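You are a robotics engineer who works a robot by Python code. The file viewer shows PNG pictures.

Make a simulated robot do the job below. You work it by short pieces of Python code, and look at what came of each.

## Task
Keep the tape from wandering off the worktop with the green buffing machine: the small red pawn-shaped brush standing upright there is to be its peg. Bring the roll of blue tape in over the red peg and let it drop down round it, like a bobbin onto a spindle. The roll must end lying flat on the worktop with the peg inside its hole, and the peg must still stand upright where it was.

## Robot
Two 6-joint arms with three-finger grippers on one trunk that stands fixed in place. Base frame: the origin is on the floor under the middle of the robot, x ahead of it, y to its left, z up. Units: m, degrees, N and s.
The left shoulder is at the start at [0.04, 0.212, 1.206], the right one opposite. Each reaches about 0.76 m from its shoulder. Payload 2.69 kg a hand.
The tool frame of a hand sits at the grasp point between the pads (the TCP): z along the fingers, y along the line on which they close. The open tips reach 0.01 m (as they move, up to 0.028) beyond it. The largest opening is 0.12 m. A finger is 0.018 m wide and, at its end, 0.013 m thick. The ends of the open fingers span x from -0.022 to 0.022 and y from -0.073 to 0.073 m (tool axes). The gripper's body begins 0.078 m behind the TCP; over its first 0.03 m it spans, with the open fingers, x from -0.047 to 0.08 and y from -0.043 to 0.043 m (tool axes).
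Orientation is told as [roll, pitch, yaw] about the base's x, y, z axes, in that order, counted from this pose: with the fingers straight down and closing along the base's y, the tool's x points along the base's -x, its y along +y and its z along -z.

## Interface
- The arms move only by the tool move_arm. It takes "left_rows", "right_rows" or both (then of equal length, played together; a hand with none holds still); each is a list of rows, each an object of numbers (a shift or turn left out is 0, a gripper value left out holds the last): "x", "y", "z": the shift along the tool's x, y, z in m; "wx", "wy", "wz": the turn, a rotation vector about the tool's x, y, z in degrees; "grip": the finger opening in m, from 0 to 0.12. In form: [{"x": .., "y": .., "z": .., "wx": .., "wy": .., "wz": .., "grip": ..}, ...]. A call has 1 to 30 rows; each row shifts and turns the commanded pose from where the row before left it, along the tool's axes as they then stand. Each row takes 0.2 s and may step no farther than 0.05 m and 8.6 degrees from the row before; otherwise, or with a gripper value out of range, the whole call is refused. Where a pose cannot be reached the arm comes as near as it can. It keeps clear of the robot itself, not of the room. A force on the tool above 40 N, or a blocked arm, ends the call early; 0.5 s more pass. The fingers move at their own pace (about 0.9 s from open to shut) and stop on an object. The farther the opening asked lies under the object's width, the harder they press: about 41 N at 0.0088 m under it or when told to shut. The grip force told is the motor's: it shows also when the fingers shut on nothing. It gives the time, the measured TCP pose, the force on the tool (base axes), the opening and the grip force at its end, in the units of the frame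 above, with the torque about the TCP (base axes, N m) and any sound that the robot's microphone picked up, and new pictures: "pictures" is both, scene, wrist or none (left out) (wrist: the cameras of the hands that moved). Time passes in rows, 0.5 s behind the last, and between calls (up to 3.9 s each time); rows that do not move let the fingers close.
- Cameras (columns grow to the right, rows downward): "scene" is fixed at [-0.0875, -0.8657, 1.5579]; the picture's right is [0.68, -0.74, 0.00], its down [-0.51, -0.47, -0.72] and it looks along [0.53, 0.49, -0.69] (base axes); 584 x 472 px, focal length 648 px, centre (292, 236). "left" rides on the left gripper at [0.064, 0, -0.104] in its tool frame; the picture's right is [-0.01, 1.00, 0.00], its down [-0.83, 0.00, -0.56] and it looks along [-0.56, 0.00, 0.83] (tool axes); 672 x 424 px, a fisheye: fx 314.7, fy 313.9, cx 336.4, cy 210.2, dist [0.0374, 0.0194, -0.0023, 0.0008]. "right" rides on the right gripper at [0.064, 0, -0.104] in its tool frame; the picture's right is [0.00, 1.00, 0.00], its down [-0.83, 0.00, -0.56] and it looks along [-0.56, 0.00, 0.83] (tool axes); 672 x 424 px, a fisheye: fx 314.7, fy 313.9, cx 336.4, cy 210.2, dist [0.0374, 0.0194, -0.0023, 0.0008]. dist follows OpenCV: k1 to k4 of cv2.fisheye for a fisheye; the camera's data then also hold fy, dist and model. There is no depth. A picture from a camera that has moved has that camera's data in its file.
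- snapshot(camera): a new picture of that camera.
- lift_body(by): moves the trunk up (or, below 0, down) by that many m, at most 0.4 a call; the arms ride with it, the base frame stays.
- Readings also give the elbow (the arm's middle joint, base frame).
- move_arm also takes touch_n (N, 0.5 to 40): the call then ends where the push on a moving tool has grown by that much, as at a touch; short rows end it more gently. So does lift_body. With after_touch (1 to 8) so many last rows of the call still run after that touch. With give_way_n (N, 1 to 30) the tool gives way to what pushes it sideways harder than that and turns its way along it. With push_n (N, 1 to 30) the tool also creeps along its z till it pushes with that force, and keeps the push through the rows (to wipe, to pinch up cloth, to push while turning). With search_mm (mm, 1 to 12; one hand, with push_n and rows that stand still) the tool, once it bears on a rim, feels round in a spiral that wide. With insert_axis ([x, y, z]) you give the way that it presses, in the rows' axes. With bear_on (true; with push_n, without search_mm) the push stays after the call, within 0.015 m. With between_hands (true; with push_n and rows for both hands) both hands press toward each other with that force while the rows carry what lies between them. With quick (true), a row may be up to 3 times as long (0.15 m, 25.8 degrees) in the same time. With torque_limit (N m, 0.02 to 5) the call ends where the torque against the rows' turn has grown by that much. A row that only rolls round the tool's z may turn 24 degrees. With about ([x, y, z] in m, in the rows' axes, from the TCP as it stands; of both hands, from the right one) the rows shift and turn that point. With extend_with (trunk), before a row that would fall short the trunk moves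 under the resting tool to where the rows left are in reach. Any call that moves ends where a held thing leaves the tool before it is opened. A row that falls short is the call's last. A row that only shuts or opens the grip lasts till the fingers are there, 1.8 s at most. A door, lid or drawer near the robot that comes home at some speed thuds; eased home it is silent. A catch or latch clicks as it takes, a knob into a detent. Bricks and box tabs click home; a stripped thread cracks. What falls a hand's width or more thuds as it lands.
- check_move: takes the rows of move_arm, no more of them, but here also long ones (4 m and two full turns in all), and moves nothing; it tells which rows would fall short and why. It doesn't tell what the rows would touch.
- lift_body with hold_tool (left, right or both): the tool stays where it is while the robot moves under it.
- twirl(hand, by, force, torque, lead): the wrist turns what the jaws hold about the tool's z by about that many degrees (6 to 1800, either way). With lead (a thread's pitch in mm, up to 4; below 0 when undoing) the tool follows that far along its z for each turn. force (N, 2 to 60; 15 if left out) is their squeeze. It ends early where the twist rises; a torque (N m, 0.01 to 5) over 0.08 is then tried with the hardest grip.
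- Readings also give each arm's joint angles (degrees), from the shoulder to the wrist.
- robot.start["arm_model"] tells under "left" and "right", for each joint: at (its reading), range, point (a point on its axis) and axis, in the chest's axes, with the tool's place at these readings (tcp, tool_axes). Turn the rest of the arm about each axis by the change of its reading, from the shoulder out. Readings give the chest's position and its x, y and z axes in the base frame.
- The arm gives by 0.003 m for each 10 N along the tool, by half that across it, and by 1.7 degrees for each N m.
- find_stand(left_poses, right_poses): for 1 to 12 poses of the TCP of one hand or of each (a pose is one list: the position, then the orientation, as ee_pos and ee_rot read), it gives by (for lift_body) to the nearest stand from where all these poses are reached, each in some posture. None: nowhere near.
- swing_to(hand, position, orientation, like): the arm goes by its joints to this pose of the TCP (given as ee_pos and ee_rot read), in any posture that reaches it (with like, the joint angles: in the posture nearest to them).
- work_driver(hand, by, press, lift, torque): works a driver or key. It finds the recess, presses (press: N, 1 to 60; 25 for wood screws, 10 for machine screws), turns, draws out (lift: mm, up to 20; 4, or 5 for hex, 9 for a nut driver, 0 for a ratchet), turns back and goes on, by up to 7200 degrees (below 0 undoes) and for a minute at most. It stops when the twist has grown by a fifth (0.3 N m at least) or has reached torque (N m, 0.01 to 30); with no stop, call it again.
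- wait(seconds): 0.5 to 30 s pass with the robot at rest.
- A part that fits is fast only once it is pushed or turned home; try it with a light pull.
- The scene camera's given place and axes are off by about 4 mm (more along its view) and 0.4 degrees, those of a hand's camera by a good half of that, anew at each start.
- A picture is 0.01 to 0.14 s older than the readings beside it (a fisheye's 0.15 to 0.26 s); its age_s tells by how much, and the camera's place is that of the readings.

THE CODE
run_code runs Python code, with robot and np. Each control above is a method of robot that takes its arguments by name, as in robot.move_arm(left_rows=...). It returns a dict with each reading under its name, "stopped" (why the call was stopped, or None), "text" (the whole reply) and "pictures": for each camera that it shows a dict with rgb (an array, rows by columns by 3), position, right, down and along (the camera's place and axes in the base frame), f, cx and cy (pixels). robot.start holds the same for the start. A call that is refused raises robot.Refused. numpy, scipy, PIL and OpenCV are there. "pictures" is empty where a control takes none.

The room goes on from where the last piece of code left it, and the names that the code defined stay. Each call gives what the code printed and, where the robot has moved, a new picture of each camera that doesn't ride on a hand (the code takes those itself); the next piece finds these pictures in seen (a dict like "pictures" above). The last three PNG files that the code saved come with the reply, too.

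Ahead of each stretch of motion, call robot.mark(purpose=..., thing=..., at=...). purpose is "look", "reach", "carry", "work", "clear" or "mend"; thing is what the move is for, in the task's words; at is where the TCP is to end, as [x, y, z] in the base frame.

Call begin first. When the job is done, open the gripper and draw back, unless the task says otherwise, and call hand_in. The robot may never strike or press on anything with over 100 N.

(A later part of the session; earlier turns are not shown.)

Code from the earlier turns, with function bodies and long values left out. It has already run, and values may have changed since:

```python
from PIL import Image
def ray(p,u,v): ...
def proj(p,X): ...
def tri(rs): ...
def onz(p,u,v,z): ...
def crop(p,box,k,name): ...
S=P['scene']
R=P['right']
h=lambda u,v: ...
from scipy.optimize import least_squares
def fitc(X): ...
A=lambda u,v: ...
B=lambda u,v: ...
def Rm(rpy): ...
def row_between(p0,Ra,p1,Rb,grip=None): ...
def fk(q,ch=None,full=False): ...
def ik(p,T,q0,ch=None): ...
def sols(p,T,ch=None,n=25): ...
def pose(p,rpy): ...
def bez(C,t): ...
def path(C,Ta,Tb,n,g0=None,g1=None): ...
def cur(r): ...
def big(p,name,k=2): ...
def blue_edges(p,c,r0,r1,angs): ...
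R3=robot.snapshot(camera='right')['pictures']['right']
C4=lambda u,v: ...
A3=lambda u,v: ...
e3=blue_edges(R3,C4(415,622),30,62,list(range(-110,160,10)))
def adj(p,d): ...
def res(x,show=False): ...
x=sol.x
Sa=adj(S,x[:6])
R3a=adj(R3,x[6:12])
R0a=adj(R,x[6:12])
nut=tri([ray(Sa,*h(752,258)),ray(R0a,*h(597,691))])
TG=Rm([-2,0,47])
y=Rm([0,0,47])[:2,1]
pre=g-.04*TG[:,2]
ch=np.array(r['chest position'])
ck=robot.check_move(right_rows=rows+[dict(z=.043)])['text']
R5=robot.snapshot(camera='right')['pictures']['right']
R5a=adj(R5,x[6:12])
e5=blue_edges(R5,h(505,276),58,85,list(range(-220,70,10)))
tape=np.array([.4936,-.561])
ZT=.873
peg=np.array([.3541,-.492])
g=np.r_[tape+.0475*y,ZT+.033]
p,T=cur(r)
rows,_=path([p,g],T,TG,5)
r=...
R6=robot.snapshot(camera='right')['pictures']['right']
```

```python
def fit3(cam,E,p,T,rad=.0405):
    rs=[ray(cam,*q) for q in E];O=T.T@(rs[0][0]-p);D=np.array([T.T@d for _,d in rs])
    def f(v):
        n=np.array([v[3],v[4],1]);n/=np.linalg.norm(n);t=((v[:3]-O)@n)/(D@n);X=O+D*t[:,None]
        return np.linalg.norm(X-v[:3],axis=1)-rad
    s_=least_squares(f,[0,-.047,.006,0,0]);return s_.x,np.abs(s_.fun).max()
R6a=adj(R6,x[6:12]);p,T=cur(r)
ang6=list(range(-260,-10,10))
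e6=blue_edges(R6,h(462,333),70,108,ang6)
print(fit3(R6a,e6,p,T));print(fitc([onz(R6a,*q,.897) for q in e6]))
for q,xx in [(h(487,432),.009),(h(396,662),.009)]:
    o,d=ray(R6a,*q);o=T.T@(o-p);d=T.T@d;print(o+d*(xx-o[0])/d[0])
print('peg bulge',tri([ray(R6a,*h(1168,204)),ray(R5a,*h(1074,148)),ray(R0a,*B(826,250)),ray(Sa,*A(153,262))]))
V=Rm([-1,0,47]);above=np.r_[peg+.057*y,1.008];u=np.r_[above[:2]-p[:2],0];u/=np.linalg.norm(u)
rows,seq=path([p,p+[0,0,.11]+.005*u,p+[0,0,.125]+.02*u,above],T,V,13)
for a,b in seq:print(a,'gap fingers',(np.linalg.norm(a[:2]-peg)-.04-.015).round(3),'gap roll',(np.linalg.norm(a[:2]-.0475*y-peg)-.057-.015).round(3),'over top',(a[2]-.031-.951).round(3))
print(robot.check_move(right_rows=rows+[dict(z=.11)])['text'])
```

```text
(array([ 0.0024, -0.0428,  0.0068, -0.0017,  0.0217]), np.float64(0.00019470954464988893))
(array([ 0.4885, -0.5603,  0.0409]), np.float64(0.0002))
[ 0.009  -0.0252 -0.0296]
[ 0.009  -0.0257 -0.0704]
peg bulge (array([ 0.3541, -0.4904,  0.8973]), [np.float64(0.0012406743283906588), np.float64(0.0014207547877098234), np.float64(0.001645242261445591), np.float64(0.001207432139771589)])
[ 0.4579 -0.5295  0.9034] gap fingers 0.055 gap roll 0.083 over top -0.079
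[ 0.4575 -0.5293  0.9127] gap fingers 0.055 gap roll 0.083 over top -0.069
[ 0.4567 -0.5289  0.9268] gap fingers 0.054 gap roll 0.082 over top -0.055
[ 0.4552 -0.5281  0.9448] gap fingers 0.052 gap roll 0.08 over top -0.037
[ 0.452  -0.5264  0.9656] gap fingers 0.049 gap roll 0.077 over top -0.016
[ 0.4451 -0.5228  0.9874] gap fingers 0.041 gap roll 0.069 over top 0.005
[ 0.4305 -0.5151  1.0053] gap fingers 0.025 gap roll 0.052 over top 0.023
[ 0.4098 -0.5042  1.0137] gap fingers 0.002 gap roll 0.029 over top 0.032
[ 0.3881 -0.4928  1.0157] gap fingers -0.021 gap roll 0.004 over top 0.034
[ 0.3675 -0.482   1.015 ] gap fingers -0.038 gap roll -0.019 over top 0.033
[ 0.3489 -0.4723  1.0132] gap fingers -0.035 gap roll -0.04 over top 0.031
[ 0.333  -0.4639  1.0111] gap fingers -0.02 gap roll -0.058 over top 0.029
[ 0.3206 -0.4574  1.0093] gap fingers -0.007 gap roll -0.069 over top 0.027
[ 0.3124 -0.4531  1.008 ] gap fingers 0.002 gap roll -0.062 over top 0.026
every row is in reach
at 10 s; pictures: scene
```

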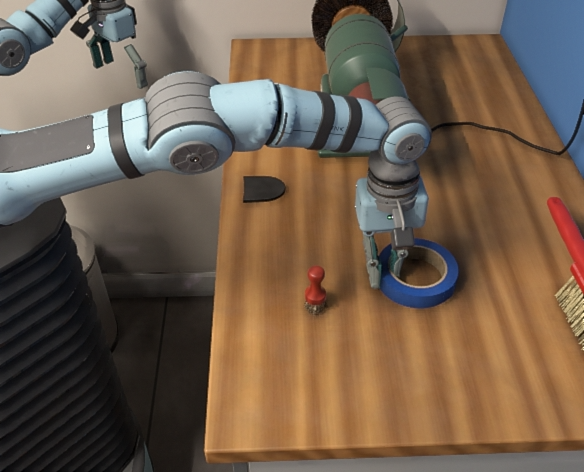

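```python
peg=np.array([.3541,-.4918])
V=Rm([-1.5,0,47]);above=np.r_[peg+.056*y,1.006]
rows,seq=path([p,p+[0,0,.11]+.005*u,p+[0,0,.128]+.02*u,above],T,V,13)
robot.mark(purpose='carry',thing='roll of blue tape',at=[float(above[0]),float(above[1]),.903])
r=robot.move_arm(right_rows=rows);print(r['text'])
R7=robot.snapshot(camera='right')['pictures']['right'];big(R7,'r7.png')
```

```text
clock: 13.5
left_ee_pos: [0.5527, 0.2125, 0.8769]
left_ee_rot: [0.1, 0.1, 0.0]
left_force: [-0.1, 0.1, 0.0]
left_ft_torque: [-0.03, 0.01, 0.0]
left_width: 0.1198
left_finger_force: 0.1
left_joint angles: [69.5, 0.0, 0.0, 45.6, 0.0, -115.1, -0.1]
left_elbow: [0.3236, 0.2112, 1.0205]
right_ee_pos: [0.314, -0.4523, 1.0064]
right_ee_rot: [-1.8, 0.0, 46.7]
right_force: [0.9, -0.2, 0.1]
right_ft_torque: [0.05, 0.03, 0.01]
right_width: 0.017
right_finger_force: 32.6
right_joint angles: [-0.9, 120.0, 0.0, 102.0, 117.8, -82.2, -36.1]
right_elbow: [0.0703, -0.4648, 1.2417]
right joints allow a turn about the tool's z of: [200.0, -130.0]
trunk travel left (down, up): [-0.223, 0.274]
chest position: [0.0005, -0.0004, 1.0965]
chest axes: [[1.0, 0.0, -0.0002], [0.0, 1.0, 0.0004], [0.0002, -0.0004, 1.0]]
at 13 s; pictures: scene, r7.png
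```

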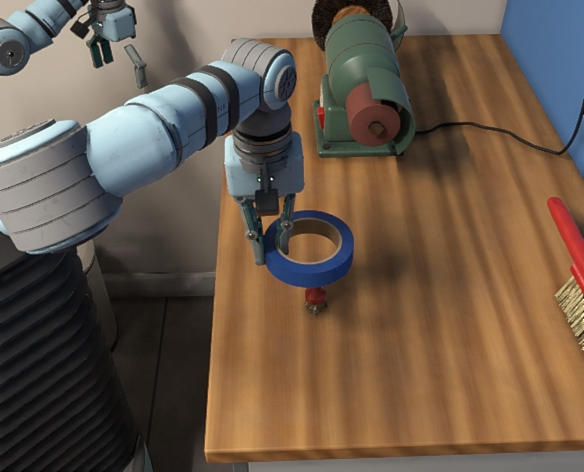

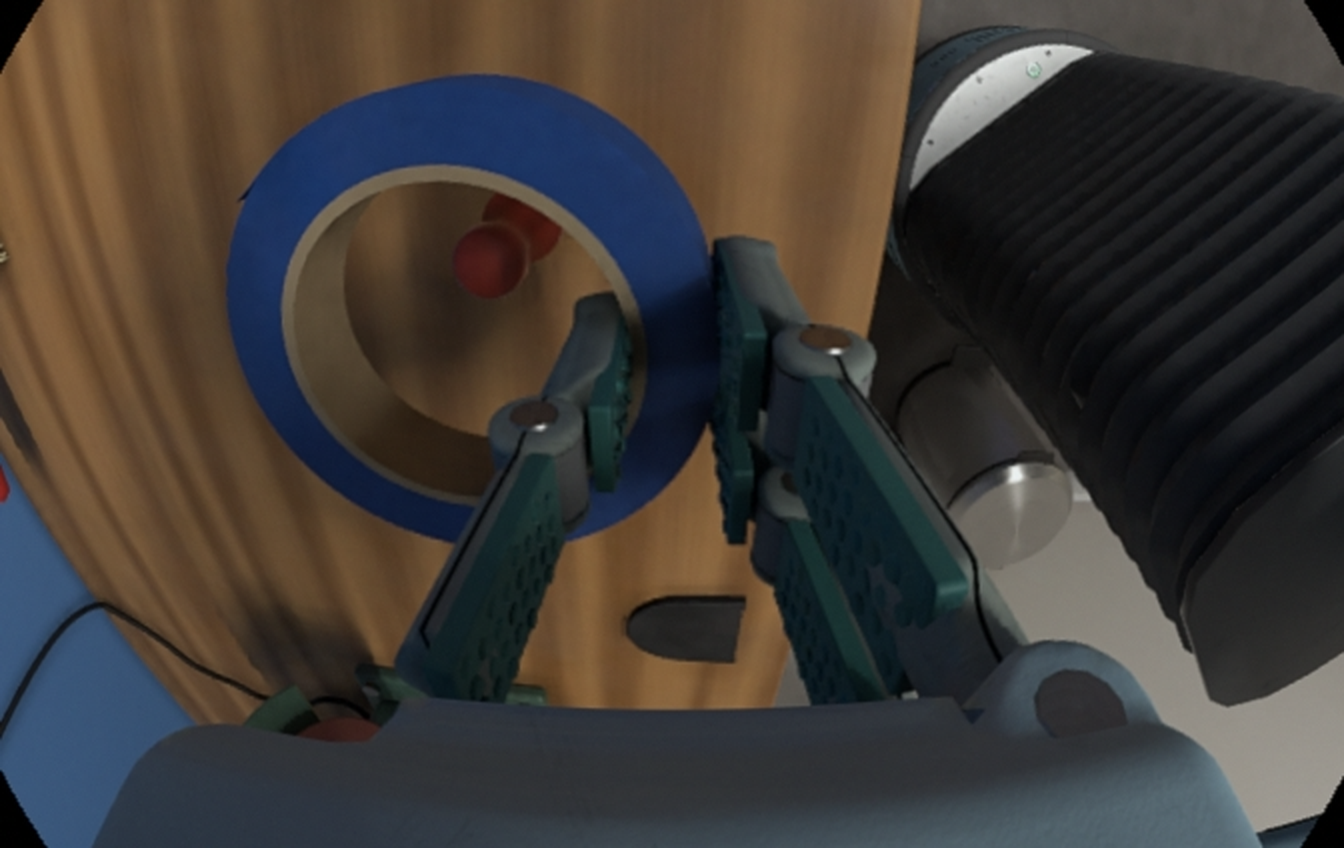

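```python
R7=robot.snapshot(camera='right')['pictures']['right']
R7a=adj(R7,x[6:12]);p,T=cur(r)
e7=blue_edges(R7,h(462,333),70,108,ang6)
v,err=fit3(R7a,e7,p,T);n=T@np.array([v[3],v[4],1]);c=p+T@v[:3]
hd=onz(R7a,*h(491,260),.9372)
print(v,err,'centre',c,'normal',n,'head',hd,'head rel (tool yaw axes)',Rm([0,0,47]).T@(hd-c))
print(tri([ray(R7a,*h(491,260)),ray(R5a,*h(1172,187)),ray(R3a,*h(1052,503))]))
print(onz(R7,*h(491,260),.9364))
```

```text
[ 0.0015 -0.043   0.0068  0.008   0.0215] 0.00018488181242489604 centre [ 0.3444 -0.4831  1.001 ] normal [ 0.0018 -0.0126 -1.0002] head [ 0.3522 -0.4895  0.9372] head rel (tool yaw axes) [-0.0006 -0.0101  0.0638]
(array([ 0.353 , -0.4899,  0.9362]), [np.float64(0.0004927411826972038), np.float64(0.001006414877572525), np.float64(0.0008515234585296203)])
[ 0.3535 -0.4924  0.9364]
at 13 s; pictures: none, as the robot has not moved
```

```python
tgt=np.array([p[0],p[1],.9055])
rows,_=path([p,tgt],T,T,10)
robot.mark(purpose='carry',thing='roll of blue tape',at=[float(a) for a in tgt])
r=robot.move_arm(right_rows=rows);print(r['text'])
R8=robot.snapshot(camera='right')['pictures']['right'];big(R8,'r8.png')
crop(robot.snapshot(camera='scene')['pictures']['scene'],(200,220,400,350),6,'a.png')
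```

```text
clock: 16.1
left_ee_pos: [0.5528, 0.2126, 0.8767]
left_ee_rot: [0.1, 0.1, -0.1]
left_force: [0.1, -0.6, -0.7]
left_ft_torque: [-0.01, -0.01, 0.01]
left_width: 0.1198
left_finger_force: 0.0
left_joint angles: [69.5, 0.0, 0.0, 45.6, 0.0, -115.1, -0.1]
left_elbow: [0.3236, 0.2112, 1.0205]
right_ee_pos: [0.3146, -0.4519, 0.906]
right_ee_rot: [-1.8, 0.0, 46.7]
right_force: [1.1, 0.7, -1.4]
right_ft_torque: [0.0, 0.03, 0.01]
right_width: 0.017
right_finger_force: 32.5
right_joint angles: [-7.1, 105.1, 0.0, 108.6, 100.5, -77.7, -28.1]
right_elbow: [0.074, -0.4962, 1.1711]
right joints allow a turn about the tool's z of: [200.0, -140.0]
trunk travel left (down, up): [-0.223, 0.274]
chest position: [0.0006, -0.0003, 1.0965]
chest axes: [[1.0, 0.0, -0.0003], [0.0, 1.0, 0.0003], [0.0003, -0.0003, 1.0]]
at 16 s; pictures: scene, r8.png, a.png
```

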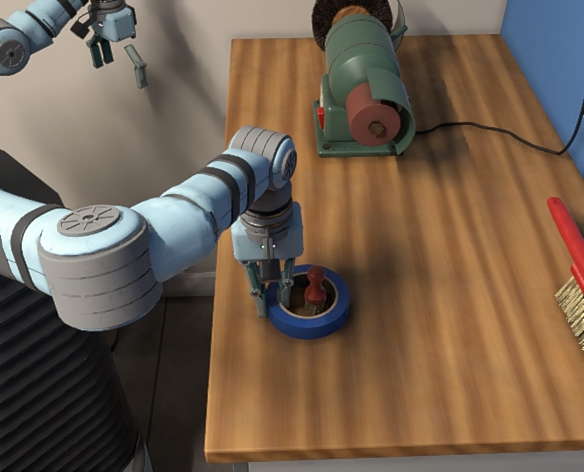

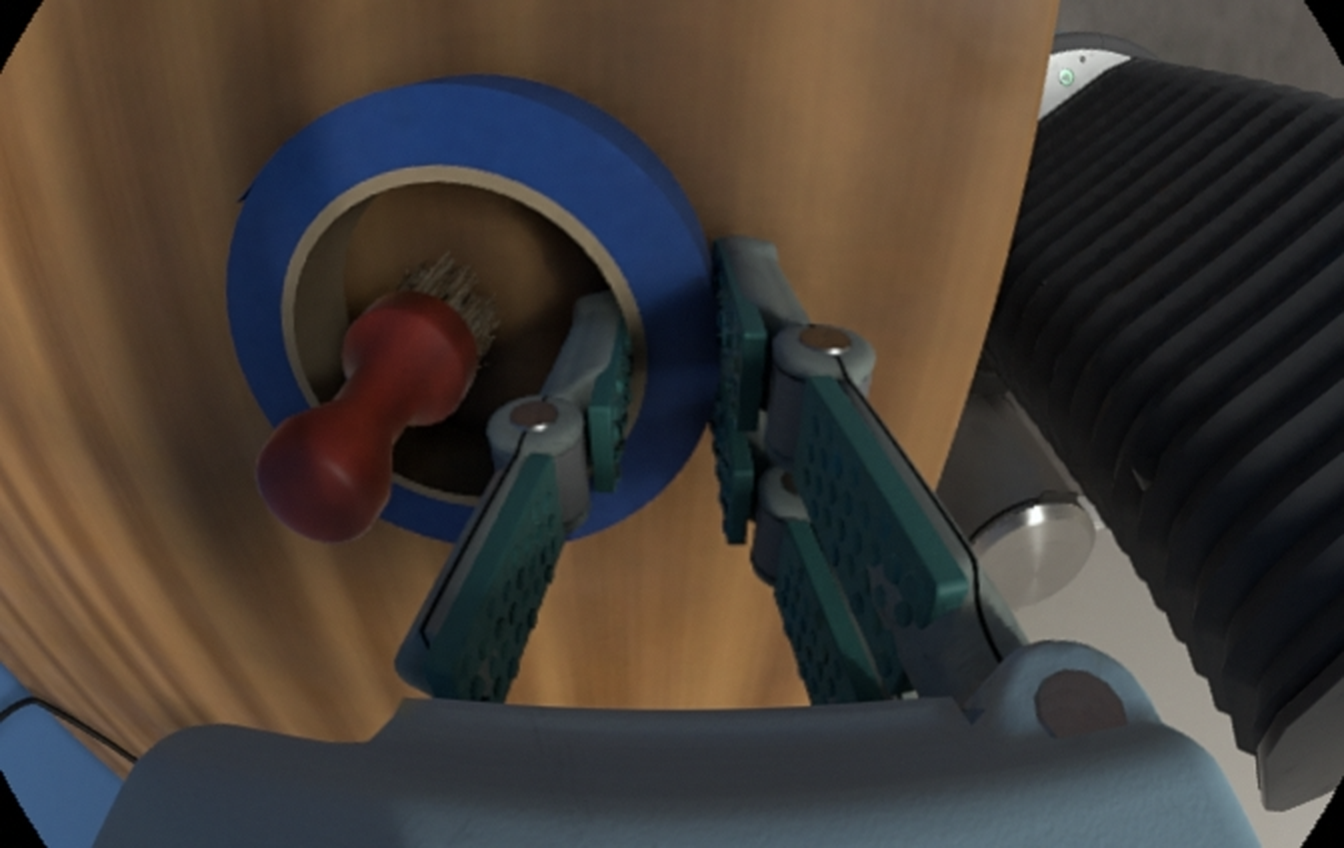

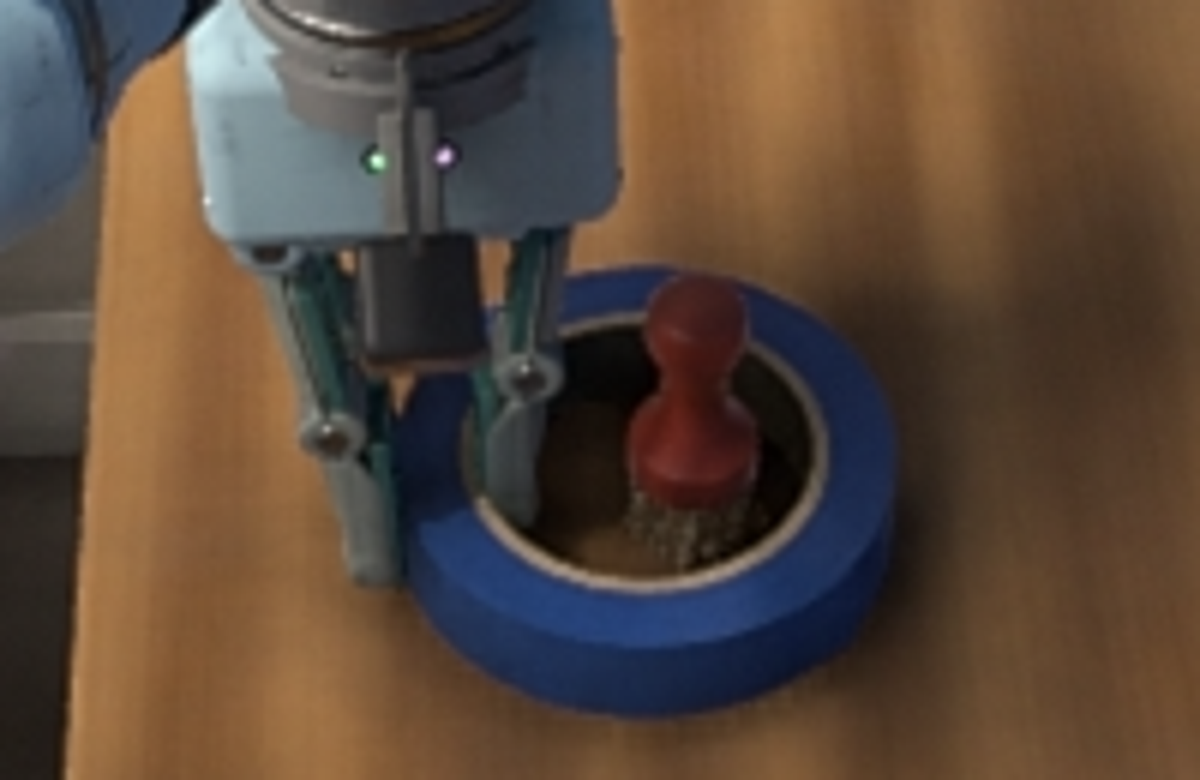

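```python
p,T=cur(r);end=np.r_[p[:2]+.05*y,1.07]
robot.mark(purpose='clear',thing='roll of blue tape',at=[float(a) for a in end])
r=robot.move_arm(right_rows=[dict(grip=.029)]);print(r['stopped'],r['right_width'],r['right_finger_force'],r['right_force'],r['right_ee_pos'])
R9=robot.snapshot(camera='right')['pictures']['right'];big(R9,'r9.png')
```

```text
None 0.0296 0.1 [-0.1, -0.6, 1.1] [0.3143, -0.4514, 0.9065]
at 17 s; pictures: scene, r9.png
```

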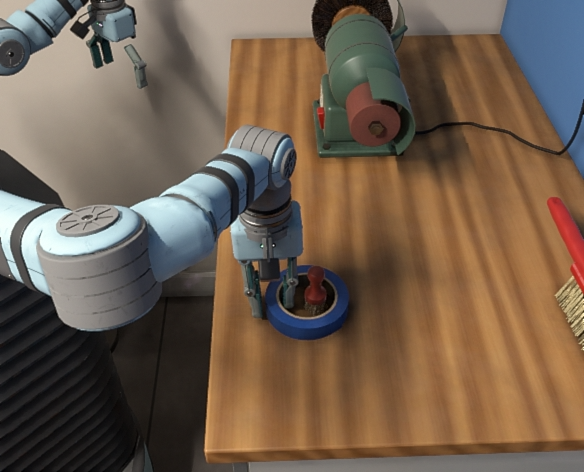

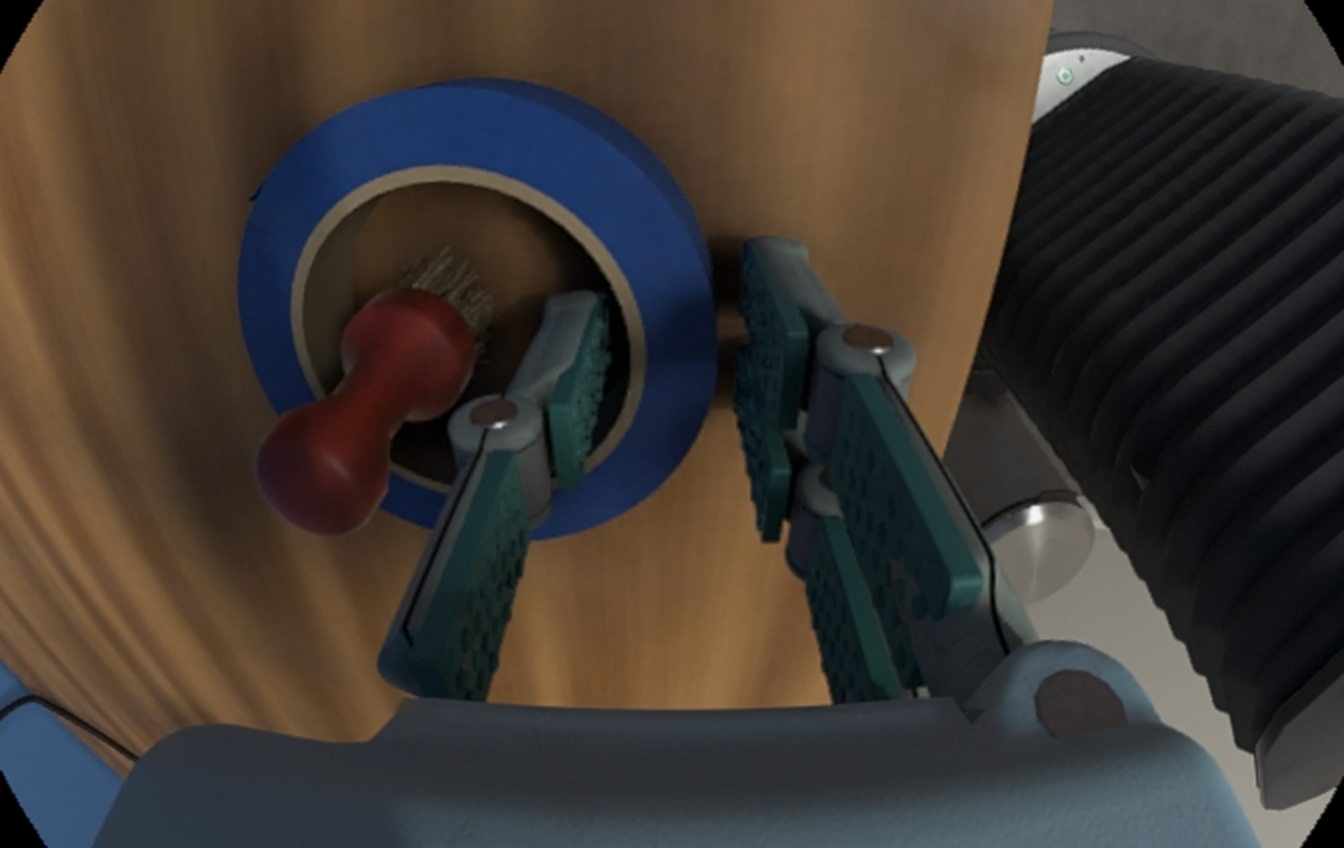

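```python
p,T=cur(r)
rows,seq=path([p,p+[0,0,.08],p+[0,0,.13],end],T,T,11)
for rw,(a,_) in zip(rows,seq[:-1]):
    if a[2]>1.0: rw['grip']=.12
ck=robot.check_move(right_rows=rows)['text'];print(ck)
if 'every row' in ck:
    robot.mark(purpose='clear',thing='roll of blue tape',at=[float(a) for a in end])
    r=robot.move_arm(right_rows=rows);print(r['text'])
RF=robot.snapshot(camera='right')['pictures']['right'];big(RF,'rf.png')
SF=robot.snapshot(camera='scene')['pictures']['scene']
a=crop(S,(250,250,370,350),6,'a.png');b=crop(SF,(250,250,370,350),6,'a.png')
Image.fromarray(np.hstack([np.array(a),np.array(b)])).save('a.png')
```

```text
every row is in reach
clock: 19.4
left_ee_pos: [0.5527, 0.2128, 0.8768]
left_ee_rot: [0.1, 0.1, 0.0]
left_force: [0.2, 0.3, 0.8]
left_ft_torque: [0.0, 0.02, -0.01]
left_width: 0.1198
left_finger_force: 0.0
left_joint angles: [69.5, 0.0, 0.0, 45.6, -0.1, -115.1, -0.1]
left_elbow: [0.3236, 0.2112, 1.0205]
right_ee_pos: [0.2779, -0.4192, 1.0689]
right_ee_rot: [-1.8, 0.1, 46.7]
right_force: [0.0, 0.5, 0.1]
right_ft_torque: [0.04, -0.04, -0.01]
right_width: 0.12
right_finger_force: 0.1
right_joint angles: [10.5, 126.1, 0.0, 106.9, 126.0, -89.4, -33.2]
right_elbow: [0.0365, -0.4499, 1.2705]
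right joints allow a turn about the tool's z of: [200.0, -140.0]
trunk travel left (down, up): [-0.223, 0.274]
chest position: [0.0005, -0.0001, 1.0965]
chest axes: [[1.0, 0.0, -0.0001], [0.0, 1.0, 0.0001], [0.0001, -0.0001, 1.0]]
at 19 s; pictures: scene, rf.png, a.png
```

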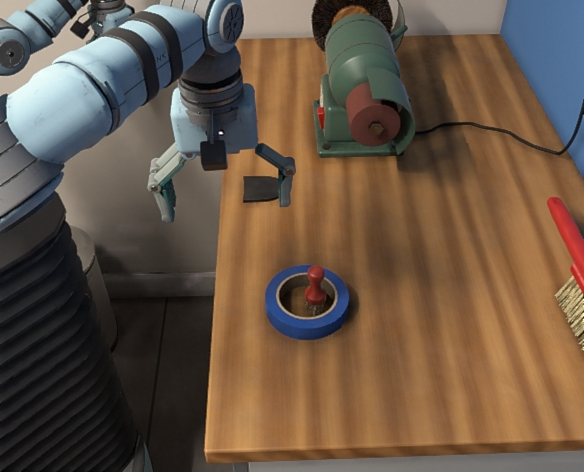

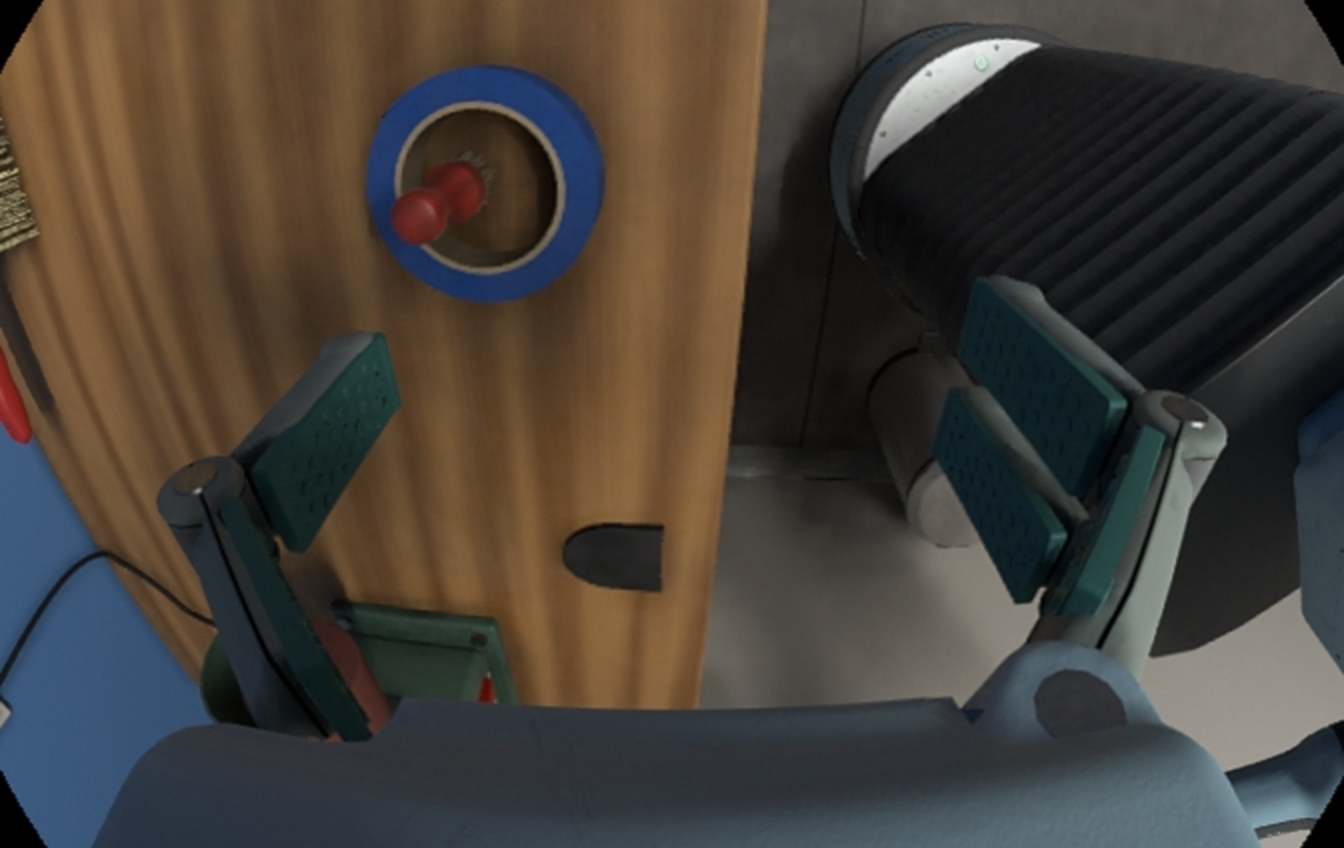

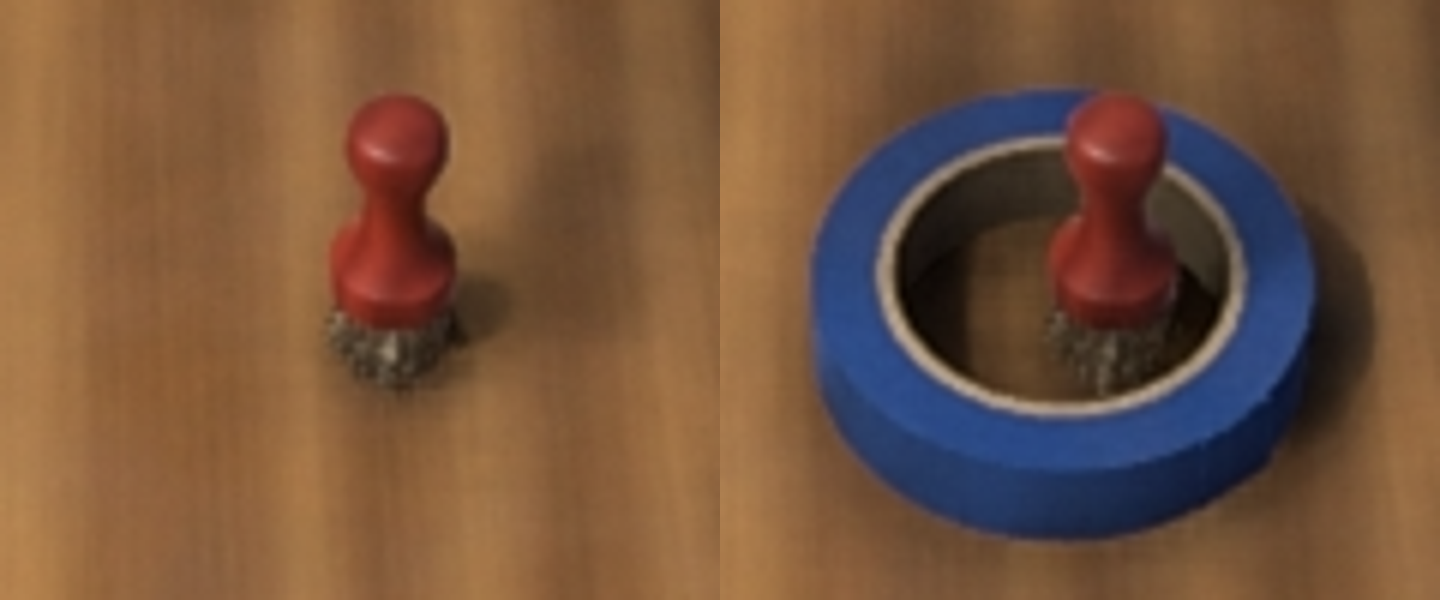

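Request:
hand_in()

```text
Handed in.
```

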